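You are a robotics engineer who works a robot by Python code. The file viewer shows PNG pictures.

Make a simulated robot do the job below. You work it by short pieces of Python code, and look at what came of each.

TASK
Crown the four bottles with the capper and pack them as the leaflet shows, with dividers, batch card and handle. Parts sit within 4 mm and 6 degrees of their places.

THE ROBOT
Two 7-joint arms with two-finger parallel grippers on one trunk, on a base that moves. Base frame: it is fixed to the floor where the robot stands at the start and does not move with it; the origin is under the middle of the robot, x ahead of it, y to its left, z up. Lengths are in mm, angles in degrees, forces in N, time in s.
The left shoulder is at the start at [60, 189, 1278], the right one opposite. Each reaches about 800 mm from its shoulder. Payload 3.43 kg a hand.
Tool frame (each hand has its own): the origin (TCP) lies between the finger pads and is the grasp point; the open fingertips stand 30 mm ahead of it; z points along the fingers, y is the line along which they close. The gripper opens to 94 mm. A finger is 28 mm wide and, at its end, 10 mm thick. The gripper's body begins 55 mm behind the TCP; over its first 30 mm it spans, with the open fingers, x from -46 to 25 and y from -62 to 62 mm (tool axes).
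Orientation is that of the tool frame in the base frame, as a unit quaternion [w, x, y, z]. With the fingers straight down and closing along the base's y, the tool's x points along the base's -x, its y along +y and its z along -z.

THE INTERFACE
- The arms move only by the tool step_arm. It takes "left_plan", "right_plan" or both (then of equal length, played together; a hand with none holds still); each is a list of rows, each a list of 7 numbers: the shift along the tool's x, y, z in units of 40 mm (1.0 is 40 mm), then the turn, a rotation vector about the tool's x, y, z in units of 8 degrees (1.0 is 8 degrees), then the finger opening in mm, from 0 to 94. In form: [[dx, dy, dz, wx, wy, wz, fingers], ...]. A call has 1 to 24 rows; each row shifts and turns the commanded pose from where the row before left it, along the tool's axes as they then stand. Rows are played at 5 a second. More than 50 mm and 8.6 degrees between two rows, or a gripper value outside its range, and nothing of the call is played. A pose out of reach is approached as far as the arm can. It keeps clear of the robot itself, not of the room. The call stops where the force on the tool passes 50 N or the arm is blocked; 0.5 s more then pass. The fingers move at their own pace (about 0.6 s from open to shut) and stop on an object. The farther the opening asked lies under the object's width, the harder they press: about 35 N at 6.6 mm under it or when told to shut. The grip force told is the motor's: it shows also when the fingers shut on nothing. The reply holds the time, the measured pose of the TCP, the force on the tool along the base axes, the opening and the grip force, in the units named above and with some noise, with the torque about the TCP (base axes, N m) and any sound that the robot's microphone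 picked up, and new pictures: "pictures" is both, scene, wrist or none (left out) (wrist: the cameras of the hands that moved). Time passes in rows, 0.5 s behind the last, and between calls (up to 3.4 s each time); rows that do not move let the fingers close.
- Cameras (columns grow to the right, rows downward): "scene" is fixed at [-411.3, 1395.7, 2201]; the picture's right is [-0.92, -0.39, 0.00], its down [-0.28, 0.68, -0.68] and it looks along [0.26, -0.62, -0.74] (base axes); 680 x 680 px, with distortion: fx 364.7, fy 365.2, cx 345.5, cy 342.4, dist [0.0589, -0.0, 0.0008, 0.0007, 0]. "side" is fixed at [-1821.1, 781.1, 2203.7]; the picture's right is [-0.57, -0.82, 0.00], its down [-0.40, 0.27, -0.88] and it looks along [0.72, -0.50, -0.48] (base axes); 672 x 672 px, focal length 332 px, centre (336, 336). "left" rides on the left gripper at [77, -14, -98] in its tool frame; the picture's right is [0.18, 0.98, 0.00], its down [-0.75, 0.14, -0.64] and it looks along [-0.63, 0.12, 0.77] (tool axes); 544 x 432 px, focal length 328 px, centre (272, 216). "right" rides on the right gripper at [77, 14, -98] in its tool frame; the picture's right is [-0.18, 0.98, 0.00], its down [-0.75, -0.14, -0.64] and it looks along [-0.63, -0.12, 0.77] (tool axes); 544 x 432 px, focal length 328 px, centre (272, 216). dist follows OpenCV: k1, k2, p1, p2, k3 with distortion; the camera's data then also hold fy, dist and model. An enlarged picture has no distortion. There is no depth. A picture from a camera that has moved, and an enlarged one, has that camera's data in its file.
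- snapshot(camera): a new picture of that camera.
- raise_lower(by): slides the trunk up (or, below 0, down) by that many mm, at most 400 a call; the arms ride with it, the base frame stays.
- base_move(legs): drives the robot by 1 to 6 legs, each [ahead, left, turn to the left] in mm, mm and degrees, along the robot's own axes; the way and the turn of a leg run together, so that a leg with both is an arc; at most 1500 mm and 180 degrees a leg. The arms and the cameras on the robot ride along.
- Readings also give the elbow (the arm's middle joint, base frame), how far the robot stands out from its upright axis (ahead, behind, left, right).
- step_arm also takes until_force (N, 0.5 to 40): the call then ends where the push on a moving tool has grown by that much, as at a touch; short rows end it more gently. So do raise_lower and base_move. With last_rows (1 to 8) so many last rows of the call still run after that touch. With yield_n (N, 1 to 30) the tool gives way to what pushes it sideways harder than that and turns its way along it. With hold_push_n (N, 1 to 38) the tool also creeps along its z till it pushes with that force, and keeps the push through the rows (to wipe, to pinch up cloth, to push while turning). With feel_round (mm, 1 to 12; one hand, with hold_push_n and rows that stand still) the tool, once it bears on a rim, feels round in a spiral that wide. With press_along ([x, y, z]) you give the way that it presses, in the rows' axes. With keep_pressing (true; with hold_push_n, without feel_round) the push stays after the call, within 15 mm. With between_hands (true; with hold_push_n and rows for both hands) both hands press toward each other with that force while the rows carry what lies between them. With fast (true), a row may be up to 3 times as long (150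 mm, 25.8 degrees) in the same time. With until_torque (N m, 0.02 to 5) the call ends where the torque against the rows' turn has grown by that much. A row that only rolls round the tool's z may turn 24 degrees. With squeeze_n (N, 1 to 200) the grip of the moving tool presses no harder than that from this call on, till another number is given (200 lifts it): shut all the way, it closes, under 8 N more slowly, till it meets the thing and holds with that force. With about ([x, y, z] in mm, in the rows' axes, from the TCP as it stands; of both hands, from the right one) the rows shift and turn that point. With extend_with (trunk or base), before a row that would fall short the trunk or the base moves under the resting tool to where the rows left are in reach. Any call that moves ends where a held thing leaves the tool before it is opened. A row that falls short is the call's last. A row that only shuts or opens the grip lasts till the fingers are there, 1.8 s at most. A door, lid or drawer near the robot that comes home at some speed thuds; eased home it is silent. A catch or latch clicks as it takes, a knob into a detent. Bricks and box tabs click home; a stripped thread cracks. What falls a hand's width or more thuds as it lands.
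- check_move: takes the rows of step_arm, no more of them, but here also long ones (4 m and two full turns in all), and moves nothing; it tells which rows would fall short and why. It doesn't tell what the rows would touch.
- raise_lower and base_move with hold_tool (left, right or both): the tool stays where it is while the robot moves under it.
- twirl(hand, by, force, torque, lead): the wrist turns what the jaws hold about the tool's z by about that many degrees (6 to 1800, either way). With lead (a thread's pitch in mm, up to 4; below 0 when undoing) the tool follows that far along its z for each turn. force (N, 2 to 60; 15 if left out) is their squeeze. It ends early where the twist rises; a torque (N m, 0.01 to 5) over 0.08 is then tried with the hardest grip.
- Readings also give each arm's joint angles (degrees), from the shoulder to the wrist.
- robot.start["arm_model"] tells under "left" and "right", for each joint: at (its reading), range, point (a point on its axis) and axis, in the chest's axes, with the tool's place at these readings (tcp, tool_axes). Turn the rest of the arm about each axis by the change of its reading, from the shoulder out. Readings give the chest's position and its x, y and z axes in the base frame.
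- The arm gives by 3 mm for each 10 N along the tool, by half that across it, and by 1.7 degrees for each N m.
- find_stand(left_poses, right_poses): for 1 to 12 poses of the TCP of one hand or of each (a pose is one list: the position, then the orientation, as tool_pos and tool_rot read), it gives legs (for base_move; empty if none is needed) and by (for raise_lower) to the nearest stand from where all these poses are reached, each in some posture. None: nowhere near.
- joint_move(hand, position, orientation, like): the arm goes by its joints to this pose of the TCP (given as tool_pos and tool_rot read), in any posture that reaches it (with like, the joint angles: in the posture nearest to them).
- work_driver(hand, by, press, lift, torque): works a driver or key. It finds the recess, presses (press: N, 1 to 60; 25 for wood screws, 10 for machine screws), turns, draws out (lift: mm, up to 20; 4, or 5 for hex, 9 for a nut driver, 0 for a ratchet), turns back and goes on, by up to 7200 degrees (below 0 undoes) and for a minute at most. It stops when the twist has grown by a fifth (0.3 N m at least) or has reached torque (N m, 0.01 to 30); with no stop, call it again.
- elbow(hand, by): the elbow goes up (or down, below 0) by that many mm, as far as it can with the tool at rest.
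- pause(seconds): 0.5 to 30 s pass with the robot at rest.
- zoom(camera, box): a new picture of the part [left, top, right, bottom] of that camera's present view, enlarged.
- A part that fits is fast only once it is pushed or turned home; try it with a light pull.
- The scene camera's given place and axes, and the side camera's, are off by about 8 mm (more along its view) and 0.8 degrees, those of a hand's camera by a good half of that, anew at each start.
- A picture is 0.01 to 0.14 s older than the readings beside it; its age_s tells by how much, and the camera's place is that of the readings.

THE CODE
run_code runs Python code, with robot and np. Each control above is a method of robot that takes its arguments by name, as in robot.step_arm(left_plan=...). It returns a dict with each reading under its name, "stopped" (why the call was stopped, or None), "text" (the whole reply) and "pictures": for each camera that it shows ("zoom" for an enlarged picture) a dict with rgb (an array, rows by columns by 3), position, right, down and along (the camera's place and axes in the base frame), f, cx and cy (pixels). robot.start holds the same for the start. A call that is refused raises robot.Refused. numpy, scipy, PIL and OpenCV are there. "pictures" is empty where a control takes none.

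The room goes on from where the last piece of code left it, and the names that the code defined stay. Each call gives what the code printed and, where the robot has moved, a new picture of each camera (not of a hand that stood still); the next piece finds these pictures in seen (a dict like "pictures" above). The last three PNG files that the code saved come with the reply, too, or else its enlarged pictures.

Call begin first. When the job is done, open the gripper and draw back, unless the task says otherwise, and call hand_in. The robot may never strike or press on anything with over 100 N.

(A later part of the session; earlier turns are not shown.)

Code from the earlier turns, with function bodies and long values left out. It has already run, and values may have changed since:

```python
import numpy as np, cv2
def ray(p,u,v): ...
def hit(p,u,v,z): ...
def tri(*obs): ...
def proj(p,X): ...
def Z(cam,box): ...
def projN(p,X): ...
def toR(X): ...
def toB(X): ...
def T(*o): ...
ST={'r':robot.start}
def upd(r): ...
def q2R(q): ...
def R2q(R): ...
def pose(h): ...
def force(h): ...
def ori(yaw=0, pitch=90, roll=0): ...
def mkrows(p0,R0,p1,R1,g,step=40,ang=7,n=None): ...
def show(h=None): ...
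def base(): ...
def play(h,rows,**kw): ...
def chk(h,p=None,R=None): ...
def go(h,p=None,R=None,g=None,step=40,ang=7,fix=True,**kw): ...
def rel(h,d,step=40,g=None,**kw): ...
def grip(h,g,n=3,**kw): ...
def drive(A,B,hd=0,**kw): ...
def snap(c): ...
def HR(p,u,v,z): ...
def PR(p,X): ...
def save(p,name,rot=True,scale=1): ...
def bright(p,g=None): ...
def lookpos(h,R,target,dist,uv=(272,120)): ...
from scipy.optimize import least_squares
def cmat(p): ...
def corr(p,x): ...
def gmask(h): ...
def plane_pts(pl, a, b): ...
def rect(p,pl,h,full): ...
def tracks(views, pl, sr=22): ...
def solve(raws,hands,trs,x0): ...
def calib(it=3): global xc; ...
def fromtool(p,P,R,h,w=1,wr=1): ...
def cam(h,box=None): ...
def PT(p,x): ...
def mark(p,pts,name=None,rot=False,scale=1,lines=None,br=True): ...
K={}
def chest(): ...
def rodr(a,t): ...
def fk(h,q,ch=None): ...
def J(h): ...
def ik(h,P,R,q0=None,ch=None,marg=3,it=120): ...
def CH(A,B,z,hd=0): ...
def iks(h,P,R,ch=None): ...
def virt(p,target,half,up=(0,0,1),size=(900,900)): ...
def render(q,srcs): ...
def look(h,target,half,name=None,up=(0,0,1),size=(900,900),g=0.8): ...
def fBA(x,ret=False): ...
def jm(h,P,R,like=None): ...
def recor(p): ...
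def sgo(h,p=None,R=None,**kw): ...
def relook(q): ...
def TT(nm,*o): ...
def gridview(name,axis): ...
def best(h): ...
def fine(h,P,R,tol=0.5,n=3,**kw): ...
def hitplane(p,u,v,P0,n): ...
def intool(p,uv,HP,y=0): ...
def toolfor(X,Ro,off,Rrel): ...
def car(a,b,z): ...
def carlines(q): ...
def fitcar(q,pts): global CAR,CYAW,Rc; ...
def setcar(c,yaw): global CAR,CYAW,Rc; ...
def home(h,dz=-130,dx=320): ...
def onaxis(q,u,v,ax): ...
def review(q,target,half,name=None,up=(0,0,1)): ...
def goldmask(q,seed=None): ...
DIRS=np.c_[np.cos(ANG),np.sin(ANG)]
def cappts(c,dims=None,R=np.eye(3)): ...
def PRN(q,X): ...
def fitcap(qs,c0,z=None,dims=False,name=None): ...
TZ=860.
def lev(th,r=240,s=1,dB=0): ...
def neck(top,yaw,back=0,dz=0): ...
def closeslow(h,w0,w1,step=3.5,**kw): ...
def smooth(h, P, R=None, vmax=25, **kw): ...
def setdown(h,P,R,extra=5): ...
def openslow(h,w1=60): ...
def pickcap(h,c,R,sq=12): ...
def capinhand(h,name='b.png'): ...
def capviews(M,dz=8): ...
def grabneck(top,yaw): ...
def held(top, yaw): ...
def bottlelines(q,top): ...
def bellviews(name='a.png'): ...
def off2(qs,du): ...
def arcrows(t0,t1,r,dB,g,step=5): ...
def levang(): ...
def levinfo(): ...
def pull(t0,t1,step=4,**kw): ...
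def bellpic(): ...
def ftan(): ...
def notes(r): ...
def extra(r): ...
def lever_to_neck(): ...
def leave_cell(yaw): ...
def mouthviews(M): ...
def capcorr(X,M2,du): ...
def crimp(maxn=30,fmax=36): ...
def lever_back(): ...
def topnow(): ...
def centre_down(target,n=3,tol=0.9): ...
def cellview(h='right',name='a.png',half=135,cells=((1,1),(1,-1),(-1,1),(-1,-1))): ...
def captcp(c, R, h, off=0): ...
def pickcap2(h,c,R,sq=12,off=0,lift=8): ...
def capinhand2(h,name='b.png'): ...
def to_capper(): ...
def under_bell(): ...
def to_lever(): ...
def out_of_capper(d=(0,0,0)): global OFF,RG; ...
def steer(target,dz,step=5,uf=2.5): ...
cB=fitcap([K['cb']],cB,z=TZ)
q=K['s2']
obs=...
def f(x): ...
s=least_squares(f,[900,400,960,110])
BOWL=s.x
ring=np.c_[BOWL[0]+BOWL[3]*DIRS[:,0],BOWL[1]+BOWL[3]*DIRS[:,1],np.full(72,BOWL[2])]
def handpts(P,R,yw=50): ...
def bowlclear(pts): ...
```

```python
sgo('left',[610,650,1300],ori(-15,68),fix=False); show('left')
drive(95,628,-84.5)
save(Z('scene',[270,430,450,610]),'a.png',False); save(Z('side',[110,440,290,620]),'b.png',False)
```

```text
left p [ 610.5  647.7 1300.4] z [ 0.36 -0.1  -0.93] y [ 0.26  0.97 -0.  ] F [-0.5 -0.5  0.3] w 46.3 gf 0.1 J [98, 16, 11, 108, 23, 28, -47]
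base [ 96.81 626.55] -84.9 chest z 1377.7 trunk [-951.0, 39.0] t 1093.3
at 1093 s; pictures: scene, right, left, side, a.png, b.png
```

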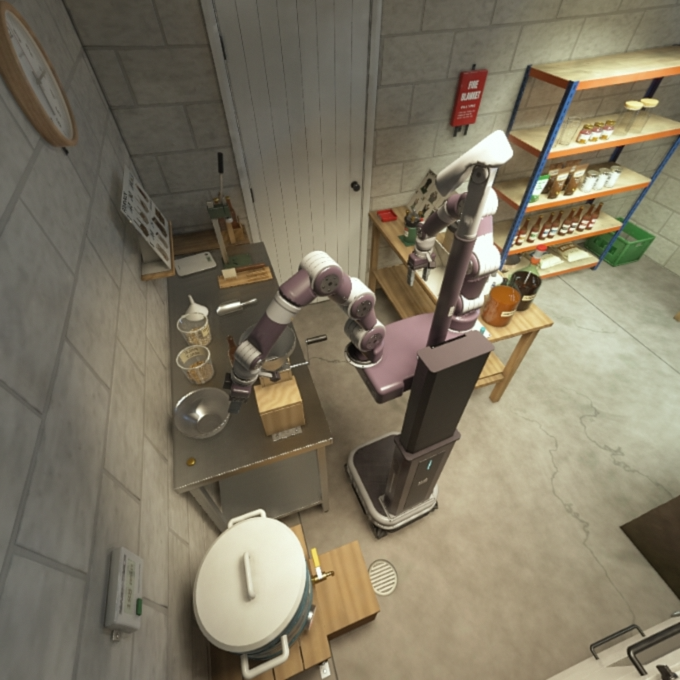

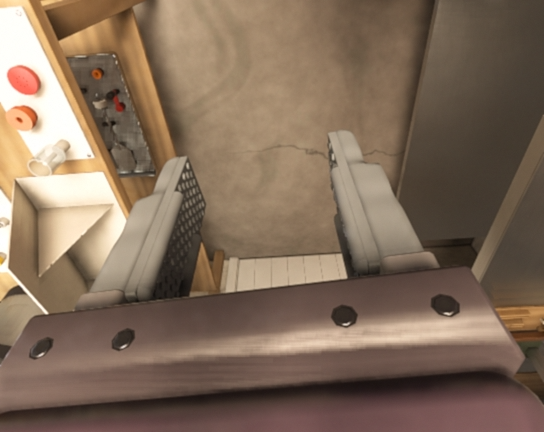

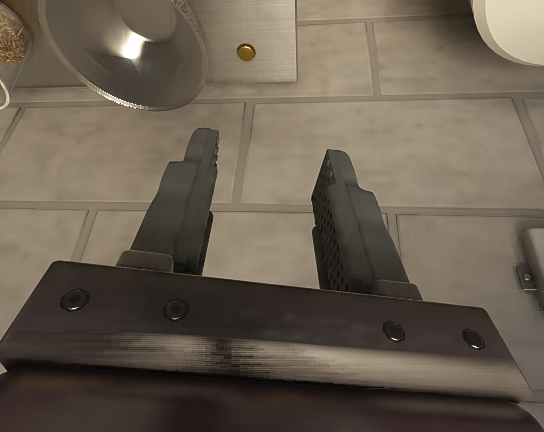

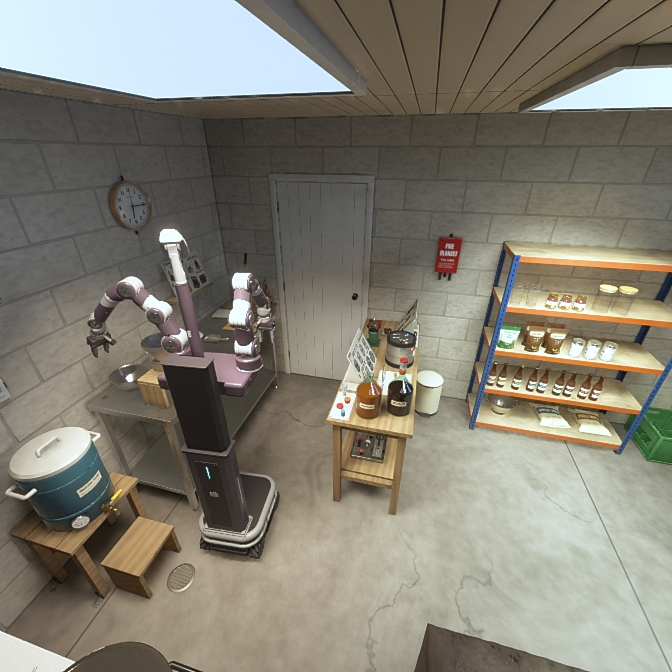

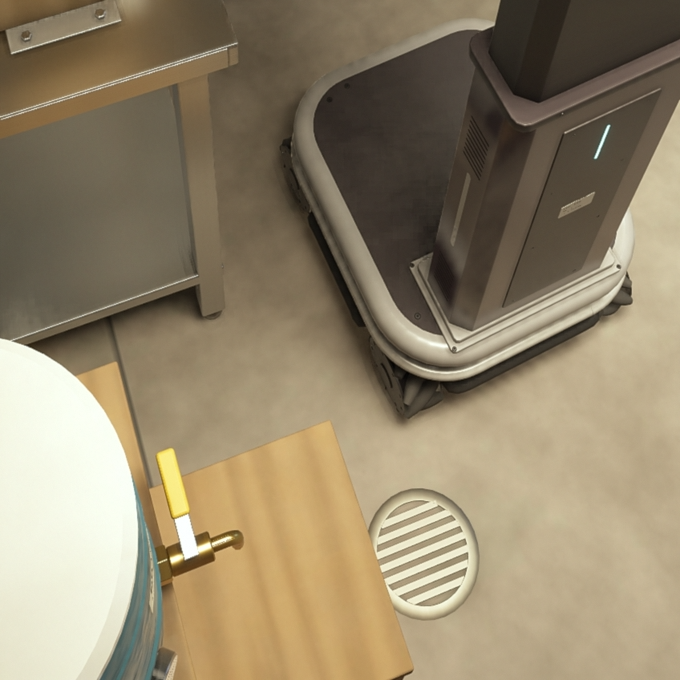

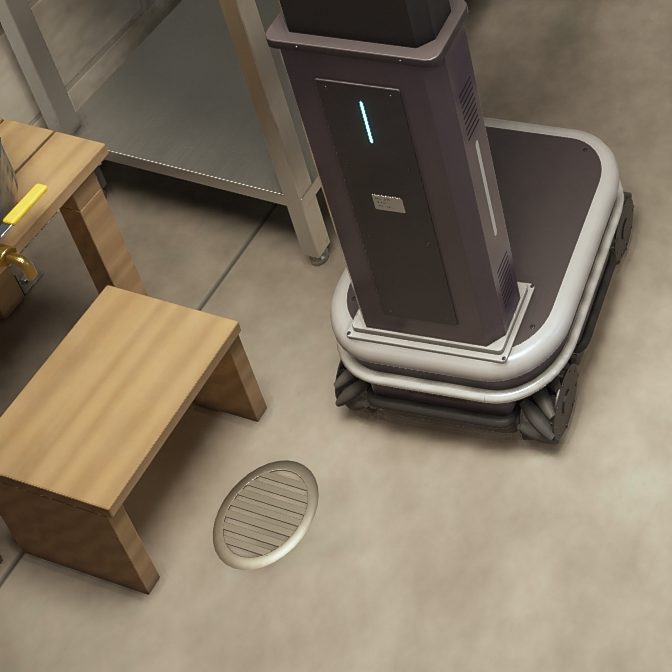

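```python
drive(150,620,-84.9)
r=upd(robot.raise_lower(by=-140)); notes(r); base(); show('left')
RB=ori(-45,67)
print(chk('left',captcp(cB,RB,60,-20),RB)['text'])
K['s3']=look('left',[930,500,900],150,'a.png',up=(1,0,0))
save(Z('scene',[200,220,480,500]),'b.png',False)
```

```text
base [145.2  617.97] -85.3 chest z 1378.4 trunk [-951.0, 39.0] t 1094.9
base [144.92 617.96] -85.3 chest z 1238.5 trunk [-811.0, 179.0] t 1097.1
left p [ 767.9  636.6 1160.1] z [ 0.37 -0.1  -0.93] y [ 0.26  0.96 -0.  ] F [ 1.3  0.6 -0.5] w 46.3 gf 0.1 J [98, 16, 11, 109, 24, 27, -48]
every row is in reach
at 1097 s; pictures: scene, right, left, side, a.png, b.png
```

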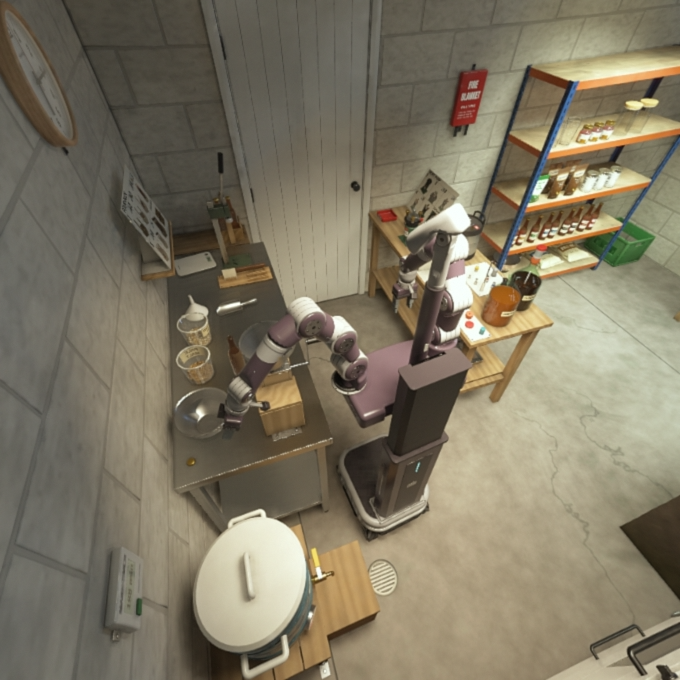

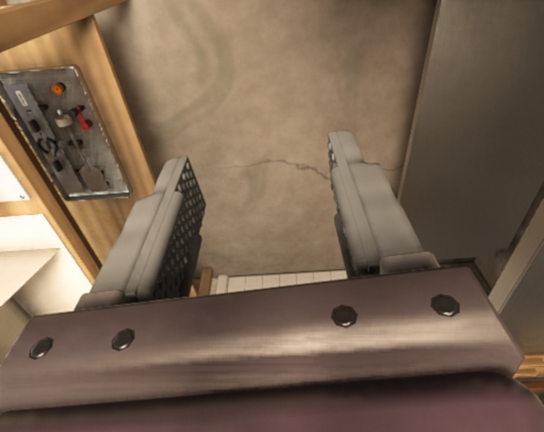

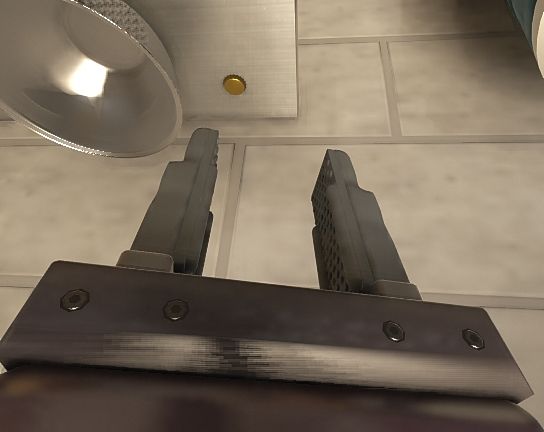

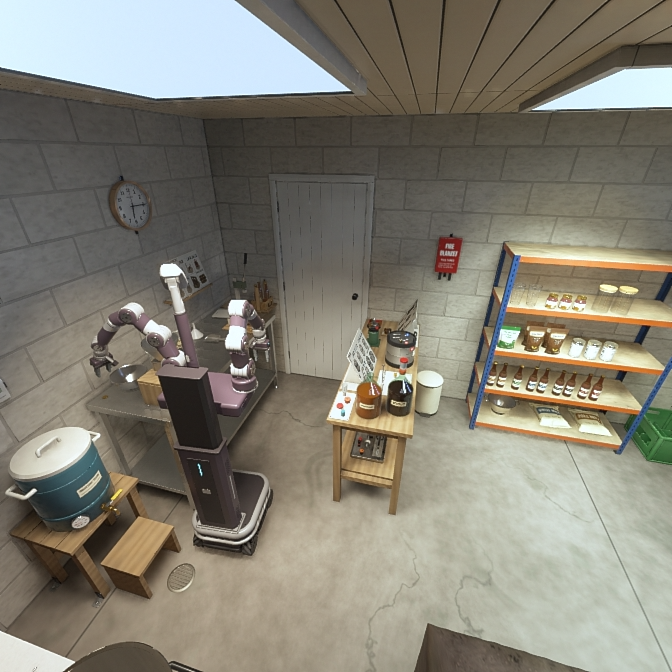

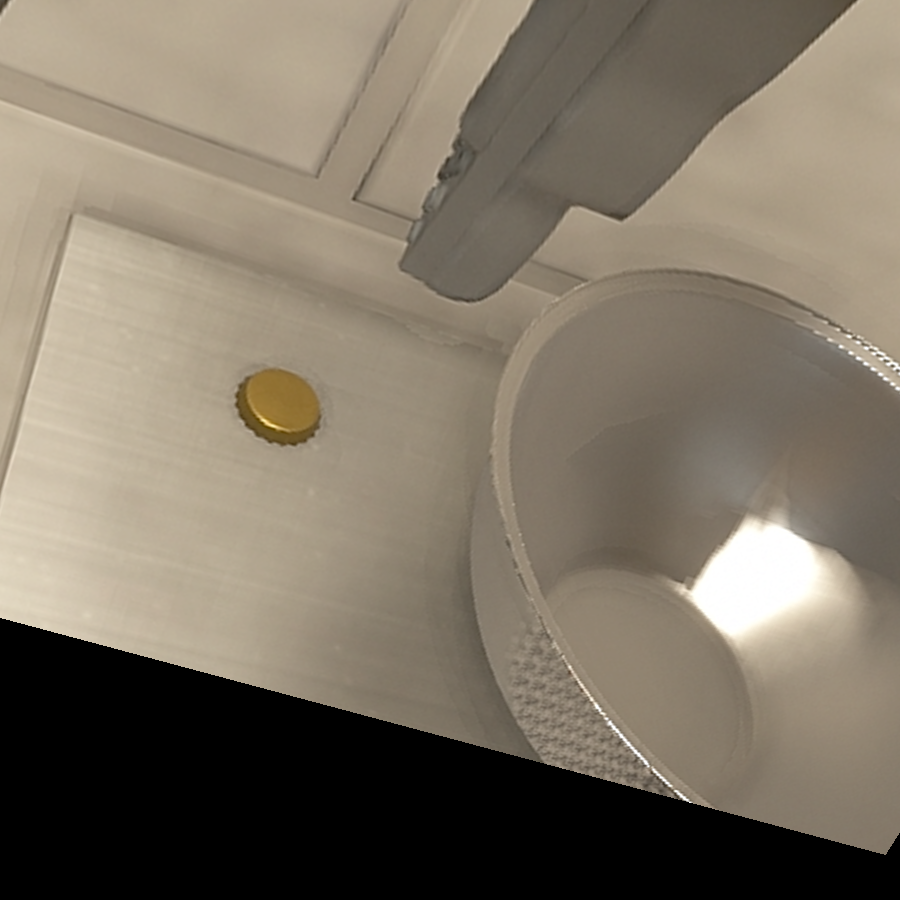

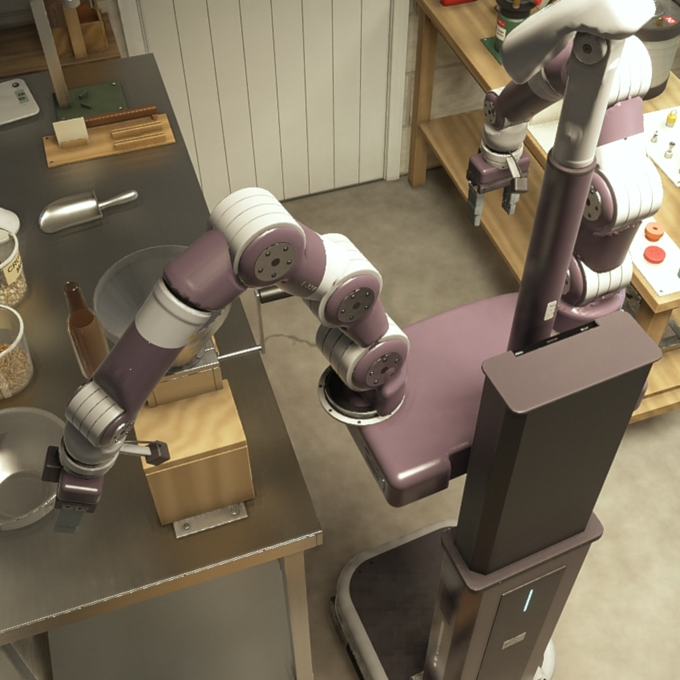

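```python
obs+=[('s3',492,440),('s3',660,269),('s3',540,312),('s3',895,368),('s3',530,610),('s3',680,800)]
s=least_squares(f,[900,400,950,110]); BOWL=s.x; print(BOWL,s.fun.round(1))
cB=HR(K['s3'],279,408,863); cB[2]=860; print(cB)
for yaw,pit in [(-45,67),(-50,65),(-55,65),(-50,62)]:
    R=ori(yaw,pit); P=captcp(cB,R,0,9); print(yaw,pit,bowlclear(handpts(P,R)).round(1),chk('left',P,R)['text'][:60])
RB=ori(-50,65)
sgo('left',captcp(cB,RB,110,-40),RB,fix=False,step=30)
sgo('left',captcp(cB,RB,22,0),RB,step=12,until_force=2.5); show('left'); base()
q=look('left',cB,24,up=(1,0,0),size=(600,600)); cB=fitcap([q],cB,z=TZ,name='a.png')
save(Z('scene',[150,380,270,500]),'b.png',False)
```

```text
[888.62 401.66 953.69 110.98] [-1.2  1.7  1.6  1.9  0.8 -2.  -1.   2.2  0.1 -0.7 -2.4 -0.4 -1.  -0.4 -1.6  1.2  1. ]
[958.23 549.34 860.  ]
-45 67 4.8 every row is in reach
-50 65 7.2 every row is in reach
-55 65 9.0 every row is in reach
-50 62 9.6 every row is in reach
left p [949.2 559.6 915.8] z [ 0.28 -0.32 -0.91] y [0.76 0.65 0.  ] F [-0.2  0.6  0.4] w 46.3 gf 0.0 J [90, 82, 3, 42, 31, 42, -77]
base [144.92 617.96] -85.3 chest z 1239.1 trunk [-811.0, 179.0] t 1105.5
cap [961.12 546.5  860.  ] None rms 0.14
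at 1106 s; pictures: scene, left, side, a.png, b.png
```

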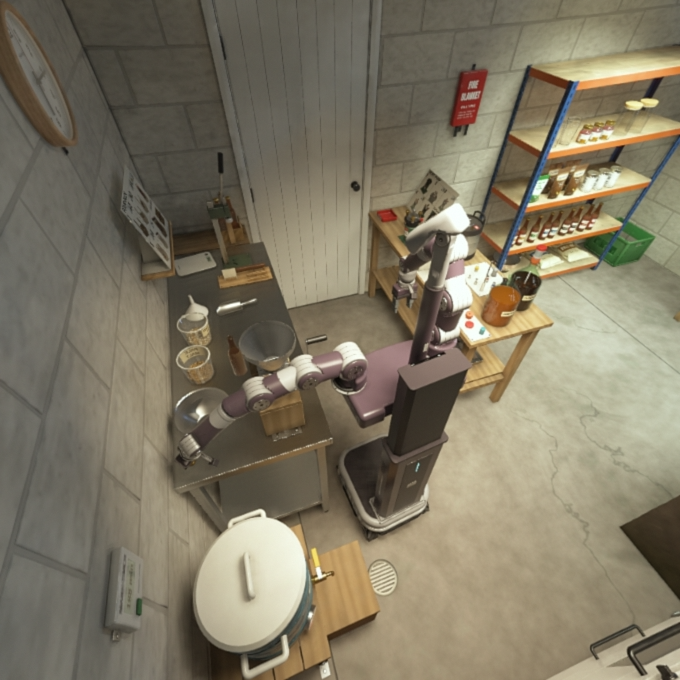

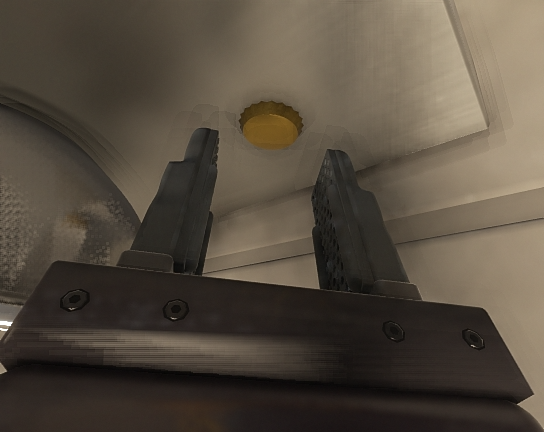

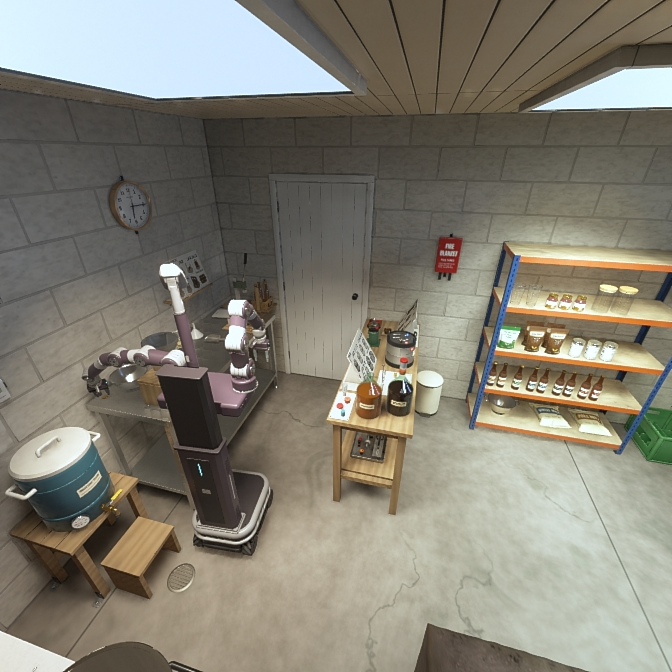

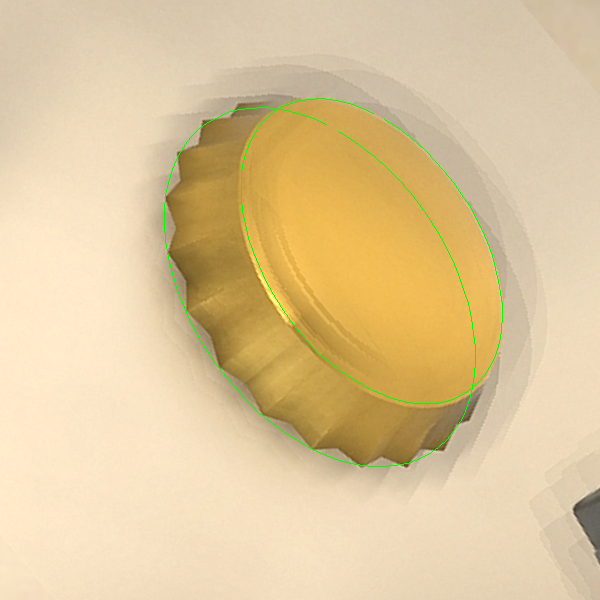

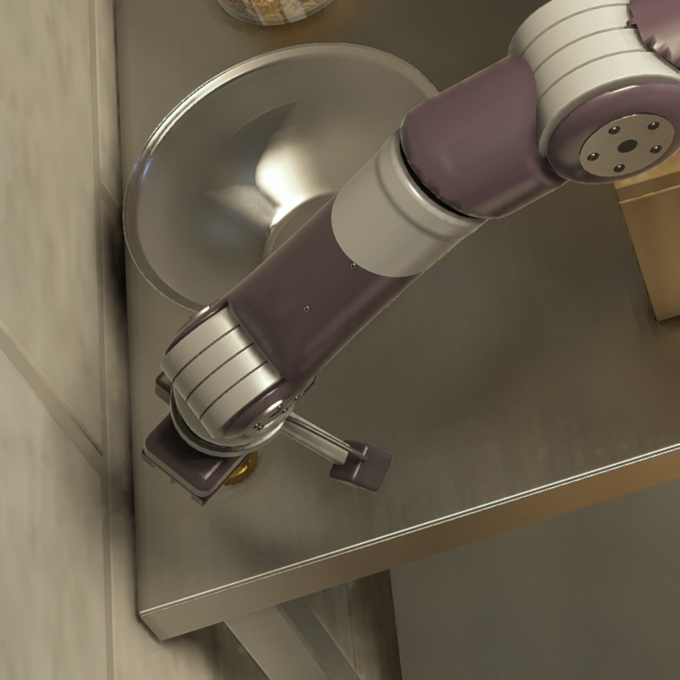

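```python
RB=ori(-54,65); P=captcp(cB,RB,0,8.5); print(bowlclear(handpts(P,RB)).round(1),chk('left',P,RB)['text'][:80])
sgo('left',captcp(cB,RB,18,8.5),RB,step=8,until_force=2.5)
pickcap2('left',cB,RB,off=8.5,lift=5); capinhand2('left')
```

```text
7.2 every row is in reach
  >> stopped in row 5 (left hand): the force on the tool changed by as much as was asked; the commanded pose now li | 
left p [962.1 548.9 892.4] z [ 0.24 -0.34 -0.91] y [ 0.81  0.59 -0.  ] F [-0.6 -0.2  1. ] w 46.1 gf 0.0 J [90, 102, -9, 22, 26, 54, -72]
touch err [ 2.1 -1.1 -0.5]
grip err [-0.9  0.   1.1] [ 0.09 -0.35 -0.4 ]
left p [958.6 550.3 894.6] z [ 0.25 -0.34 -0.91] y [0.81 0.58 0.  ] F [-0.8 -0.3  0.3] w 30.5 gf 9.4 J [90, 96, -5, 27, 27, 51, -74]
[ 9.93  0.   33.24]
left p [958.7 548.7 899.7] z [ 0.25 -0.34 -0.91] y [0.81 0.58 0.  ] F [-1.2  0.  -0.2] w 30.5 gf 9.5 J [90, 94, -4, 29, 28, 50, -74]
at 1114 s; pictures: scene, left, side, b.png
```

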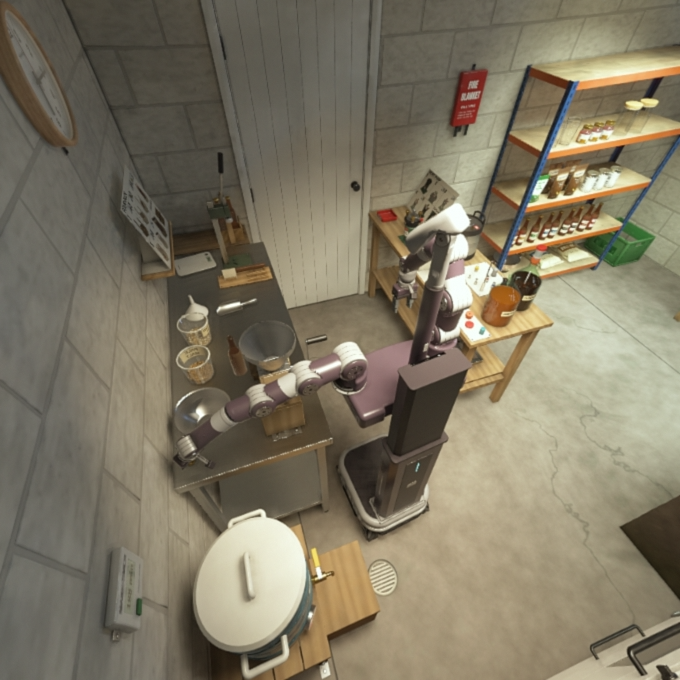

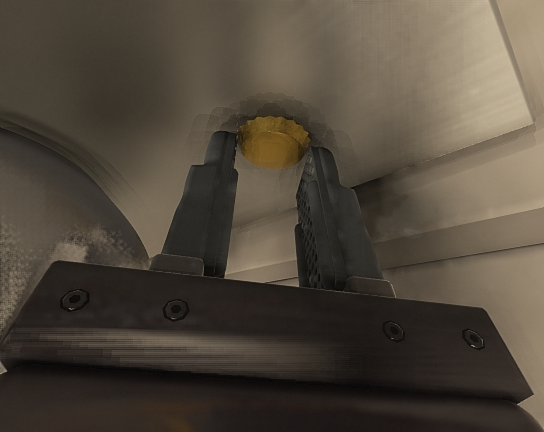

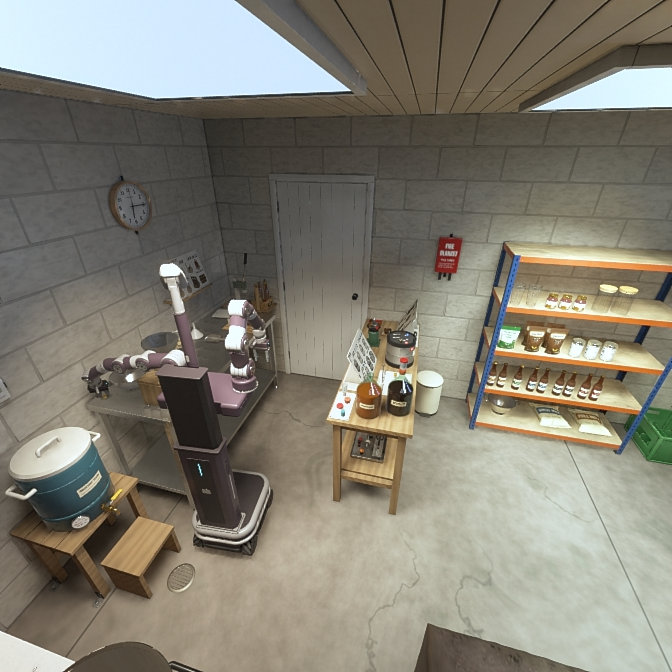

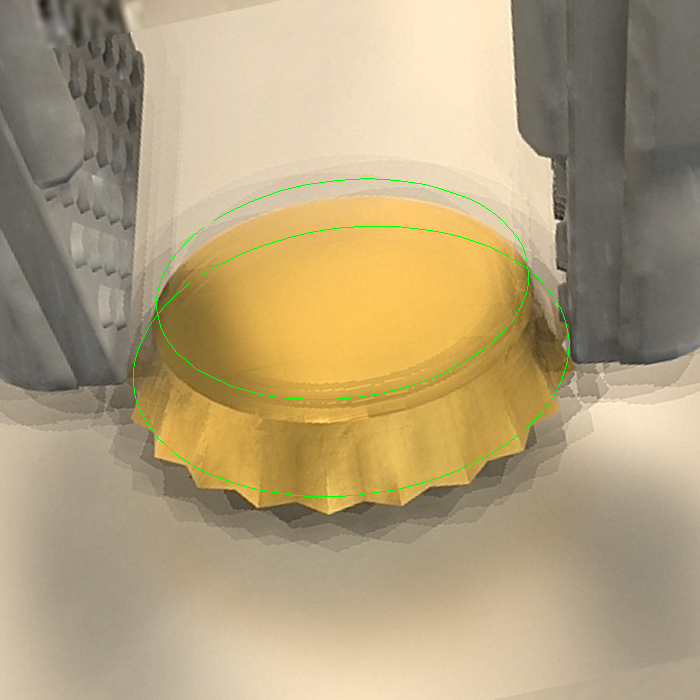

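```python
smooth('left',captcp([935,578,860],ori(-45,65),6,9),ori(-45,65),vmax=8); show('left')
c2=np.array([810,580,860.]); R1=ori(-20,65)
smooth('left',captcp(c2,R1,6,9),R1,vmax=12); show('left')
q=capinhand2('left')
r=rel('left',[0,0,-9],step=1.5,until_force=2); show('left')
openslow('left',46); rel('left',[0,0,25],step=6)
R0=ori(-5,90); print(chk('left',captcp(c2,R0,22),R0)['text'], bowlclear(handpts(captcp(c2,R0,0),R0)))
```

```text
left p [932.7 581.7 899.9] z [ 0.3  -0.3  -0.91] y [0.71 0.7  0.  ] F [-0.3  0.3 -0.8] w 30.5 gf 9.7 J [92, 78, 9, 47, 35, 36, -79]
left p [807.7 580.5 897.5] z [ 0.4  -0.15 -0.91] y [ 0.34  0.94 -0.  ] F [ 0.2 -0.2 -0.7] w 30.5 gf 9.1 J [90, 35, 62, 59, 83, 10, -106]
  >> stopped in row 5 (left hand): the force on the tool changed by as much as was asked; the commanded pose now li | 
left p [807.4 578.5 893.3] z [ 0.4  -0.15 -0.91] y [ 0.34  0.94 -0.  ] F [0.5 0.2 0.1] w 30.5 gf 10.2 J [90, 35, 62, 58, 84, 10, -106]
every row is in reach 18.96664108198695
at 1125 s; pictures: scene, left, side, b.png
```

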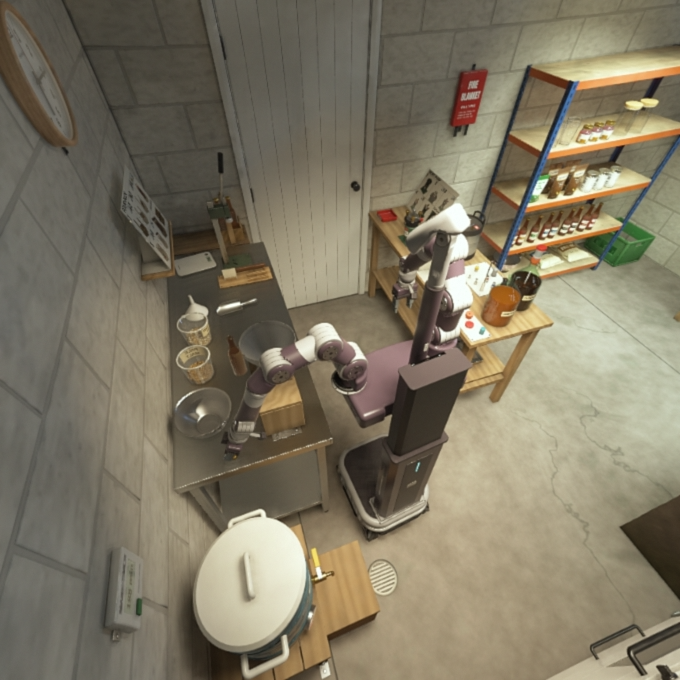

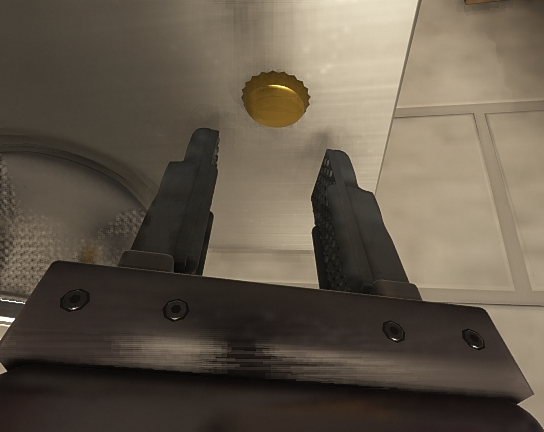

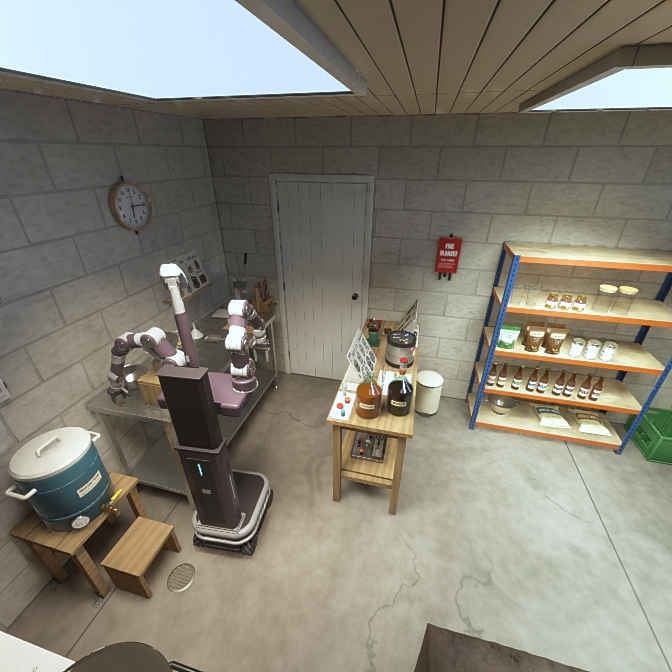

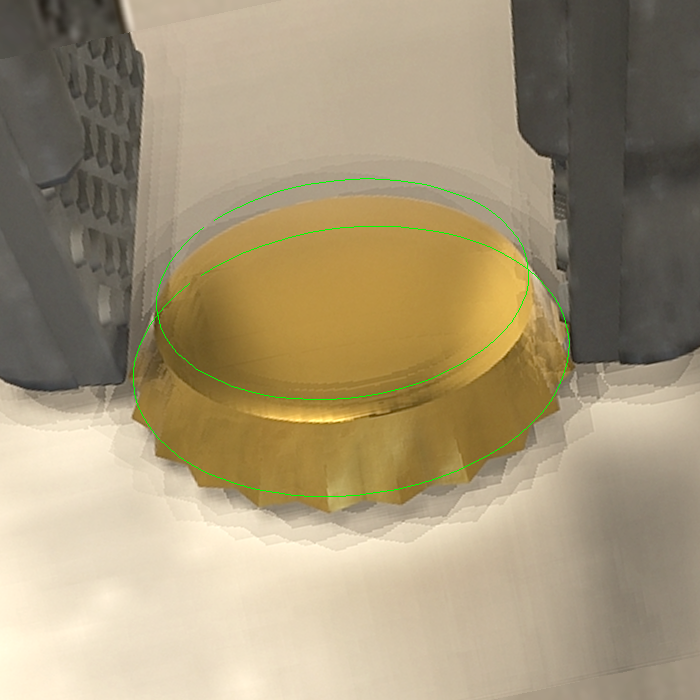

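```python
R0=ori(-10,90)
sgo('left',captcp(c2,R0,22),R0,step=10,ang=4,until_force=3); show('left')
q=look('left',c2,24,up=(1,0,0),size=(600,600)); c2=fitcap([q],c2,z=TZ,name='a.png')
sgo('left',captcp(c2,R0,14),R0,step=8,until_force=3)
pickcap2('left',c2,R0,lift=20); capinhand2('left')
```

```text
left p [808.9 578.9 910.6] z [-0.01 -0.   -1.  ] y [ 0.18  0.98 -0.01] F [ 0.3 -0.3 -0.9] w 45.8 gf 0.1 J [86, 71, -11, 90, 0, 30, -11]
cap [809.16 577.65 860.  ] None rms 0.35
  >> stopped in row 4 (left hand): the force on the tool changed by as much as was asked; the commanded pose now li | 
left p [809.7 578.7 890.5] z [-0. -0. -1.] y [ 0.18  0.98 -0.  ] F [ 0.3  0.2 -0.5] w 45.8 gf 0.1 J [86, 74, -10, 87, 0, 28, -11]
touch err [-0.5 -0.   0.5]
grip err [-0.5 -0.   0.5] [-0.27  1.05  0.4 ]
left p [809.3 577.1 889.8] z [-0.01 -0.   -1.  ] y [ 0.18  0.98 -0.  ] F [-0.8 -0.6  0.4] w 32.6 gf 10.3 J [85, 75, -10, 87, 0, 29, -10]
[-0.98  0.   29.9 ]
left p [810.7 577.  911. ] z [-0.01 -0.   -1.  ] y [ 0.18  0.98 -0.  ] F [ 0.4 -0.5  0.3] w 32.6 gf 9.7 J [85, 72, -10, 89, 0, 30, -11]
at 1135 s; pictures: scene, left, side, a.png, b.png
```

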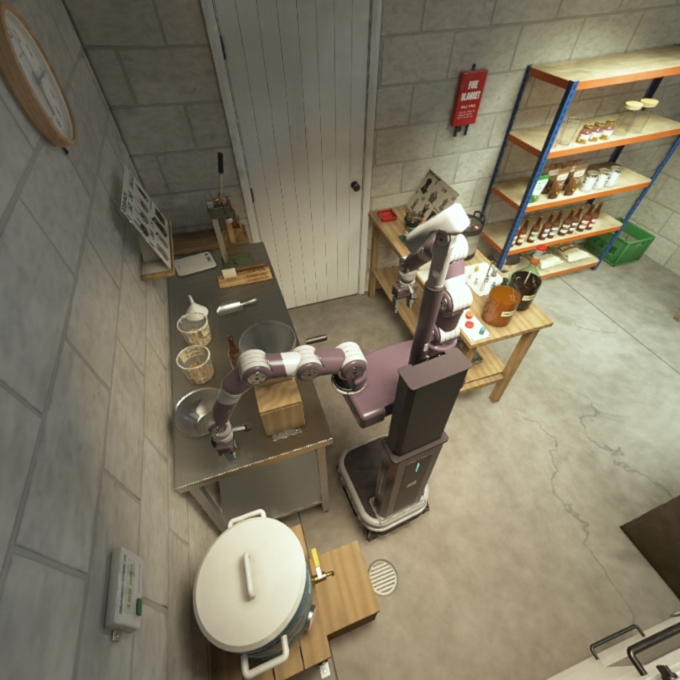

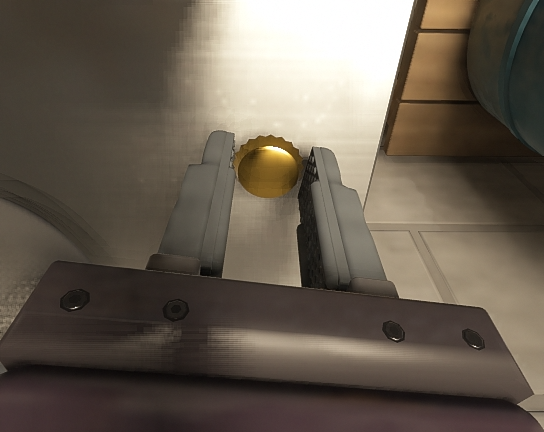

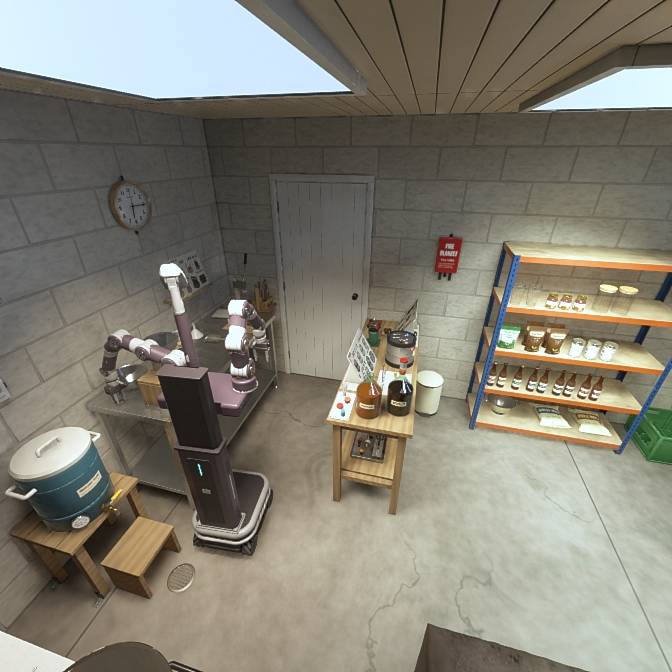

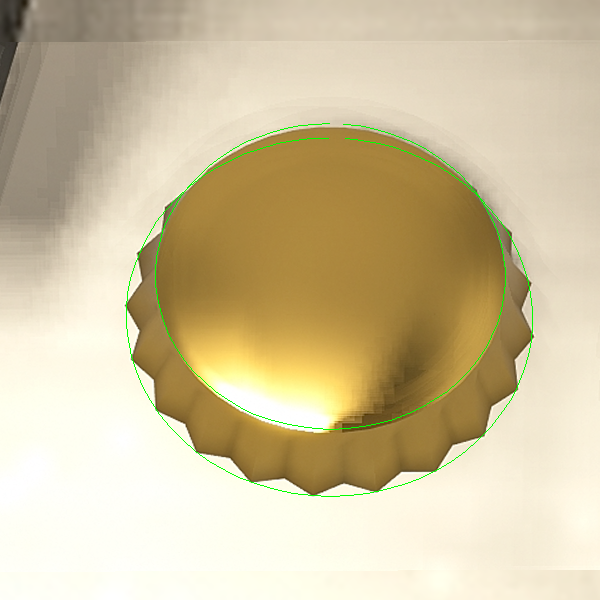

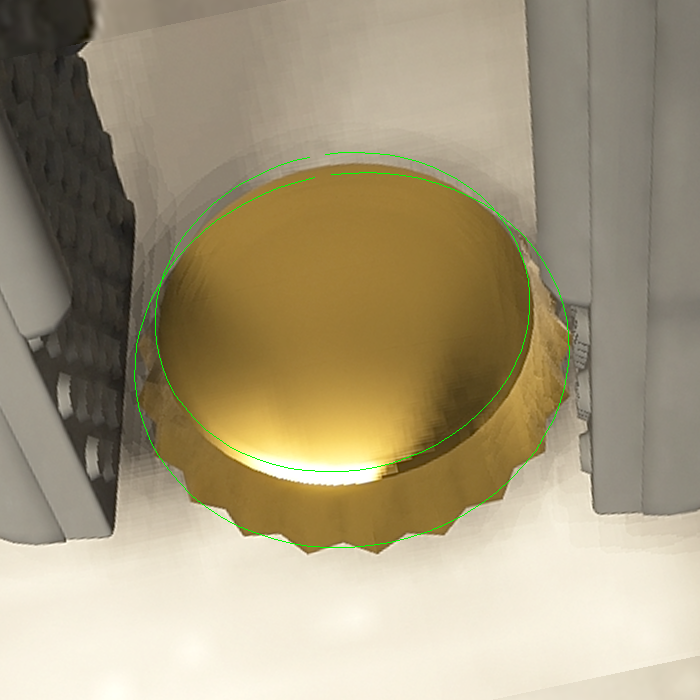

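```python
smooth('left',[790,605,1060],R0); 
r=upd(robot.raise_lower(by=140)); notes(r)
smooth('left',[730,640,1250],R0); show('left')
drive(-10,625,-85.3)
smooth('left',[470,670,1260],R0); show('left')
drive(-10,625,0,hold_tool='left'); show()
```

```text
left p [ 730.8  641.4 1249.2] z [ 0.  0. -1.] y [0.17 0.98 0.  ] F [0.1 0.  0.1] w 32.6 gf 10.3 J [95, 36, -12, 114, 0, 41, -19]
base [-15.49 625.27] -85.0 chest z 1378.9 trunk [-950.0, 40.0] t 1143.1
left p [ 466.3  669.8 1263.7] z [ 0.   -0.01 -1.  ] y [ 0.18  0.98 -0.01] F [-0.2  0.6  0.5] w 32.6 gf 10.0 J [102, 20, -8, 134, 0, 34, -28]
base [ -9.58 623.31] 1.2999999999999972 chest z 1377.4 trunk [-950.0, 40.0] t 1157.7
left p [ 464.   678.7 1263.9] z [ 0.  0. -1.] y [0.15 0.99 0.  ] F [ 0.1  0.7 -0.4] w 32.6 gf 10.1 J [-19, 38, -7, 100, 0, 49, 9]
right p [ 316.4  443.4 1290.6] z [ 0.  0. -1.] y [-0.02  1.    0.  ] F [ 0.6 -0.4  0.3] w 60.1 gf 0.0 J [0, -5, 20, 125, 0, 40, 0]
at 1158 s; pictures: scene, right, left, side
```

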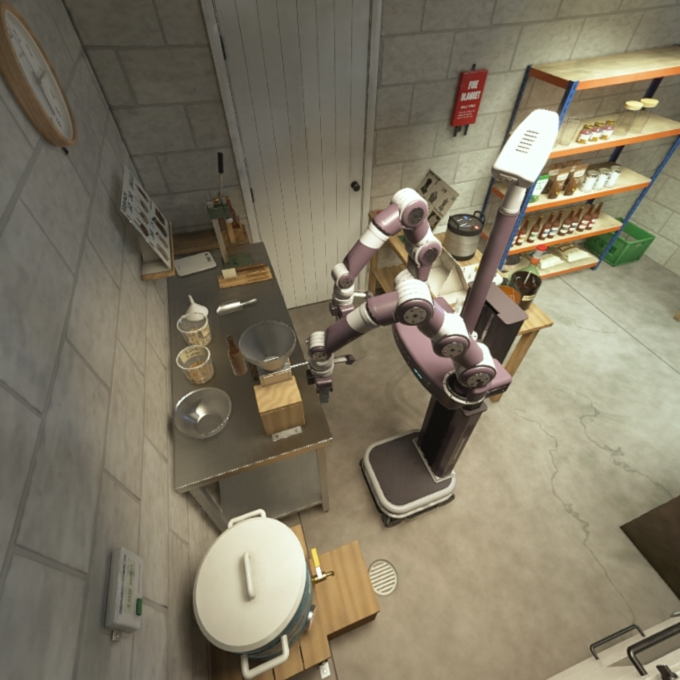

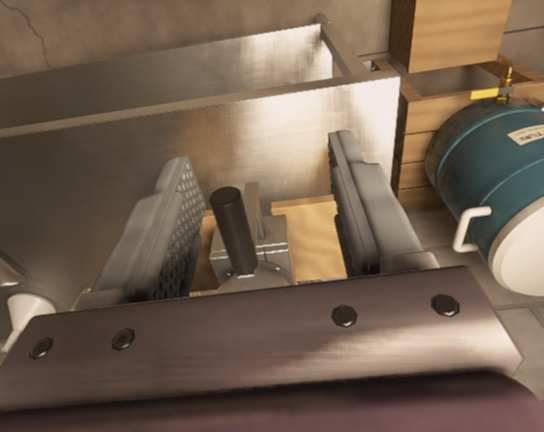

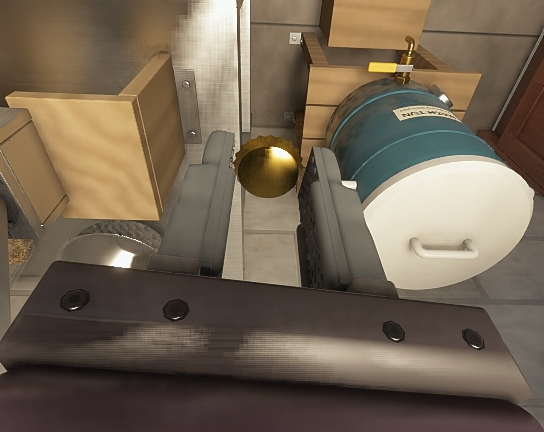

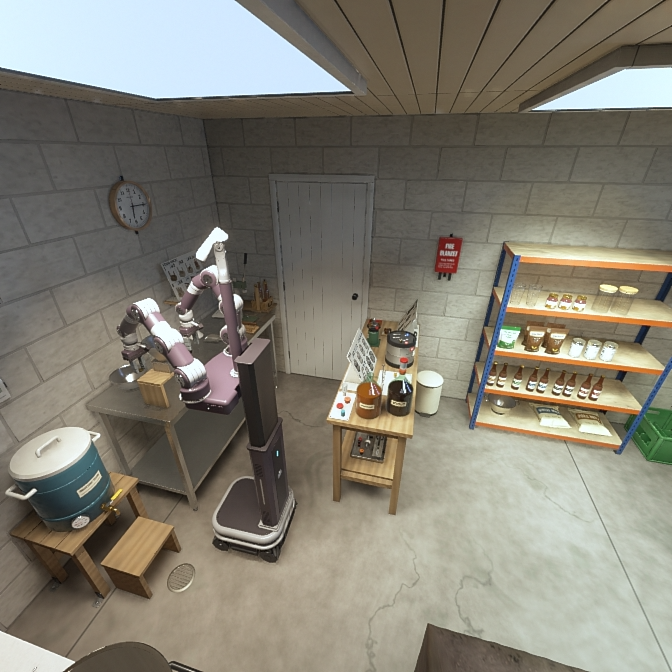

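```python
smooth('left',[305,815,1260],ori(1,90))
drive(-30,600,0); drive(-30,-30); drive(125,-30)
show()
sgo('right',[470,-130,1200],ori(15,55),fix=False); 
sgo('right',[540,0,1110],ori(28,12),fix=False,g=60); show('right')
M=np.array([720.,174.5,1089.3]); YW=30
sgo('right',*neck(M,YW,back=85),step=25); show('right')
qs=[look('right',M+[0,0,-30],70,size=(700,700)),look('left',M+[0,0,-60],120,size=(700,700))]
save(np.hstack([mark(q,[PR(q,M)],lines=bottlelines(q,M),br=False) for q in qs]),'a.png',False)
```

```text
base [-27.15 604.55] 0.10000000000000142 chest z 1378.9 trunk [-950.0, 40.0] t 1163.0
base [-35.13 -28.11] 0.29999999999999716 chest z 1377.9 trunk [-950.0, 40.0] t 1166.8
base [124.23 -30.31] 0.10000000000000142 chest z 1378.2 trunk [-950.0, 40.0] t 1168.8
left p [ 442.2  160.  1259.3] z [ 0.  0. -1.] y [0.01 1.   0.  ] F [ 0.1 -0.3 -0.5] w 32.6 gf 9.9 J [0, 9, 3, 139, 0, 29, 0]
right p [ 449.4 -215.4 1290.2] z [-0.  0. -1.] y [-0.  1.  0.] F [1.2 0.4 0.1] w 60.1 gf 0.0 J [0, -5, 20, 125, 0, 40, 0]
right p [ 540.4    0.7 1111.5] z [ 0.86  0.46 -0.21] y [-0.47  0.88 -0.  ] F [-0.1 -0.3 -0.2] w 60.1 gf 0.2 J [-35, 36, 71, 84, 7, -89, 1]
right p [ 635.7  126.8 1063.4] z [ 0.85  0.49 -0.2 ] y [-0.5   0.86  0.  ] F [-0.4 -0.2  0.1] w 60.1 gf 0.0 J [-41, 62, 50, 55, 12, -66, -3]
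at 1176 s; pictures: scene, right, left, side, a.png
```

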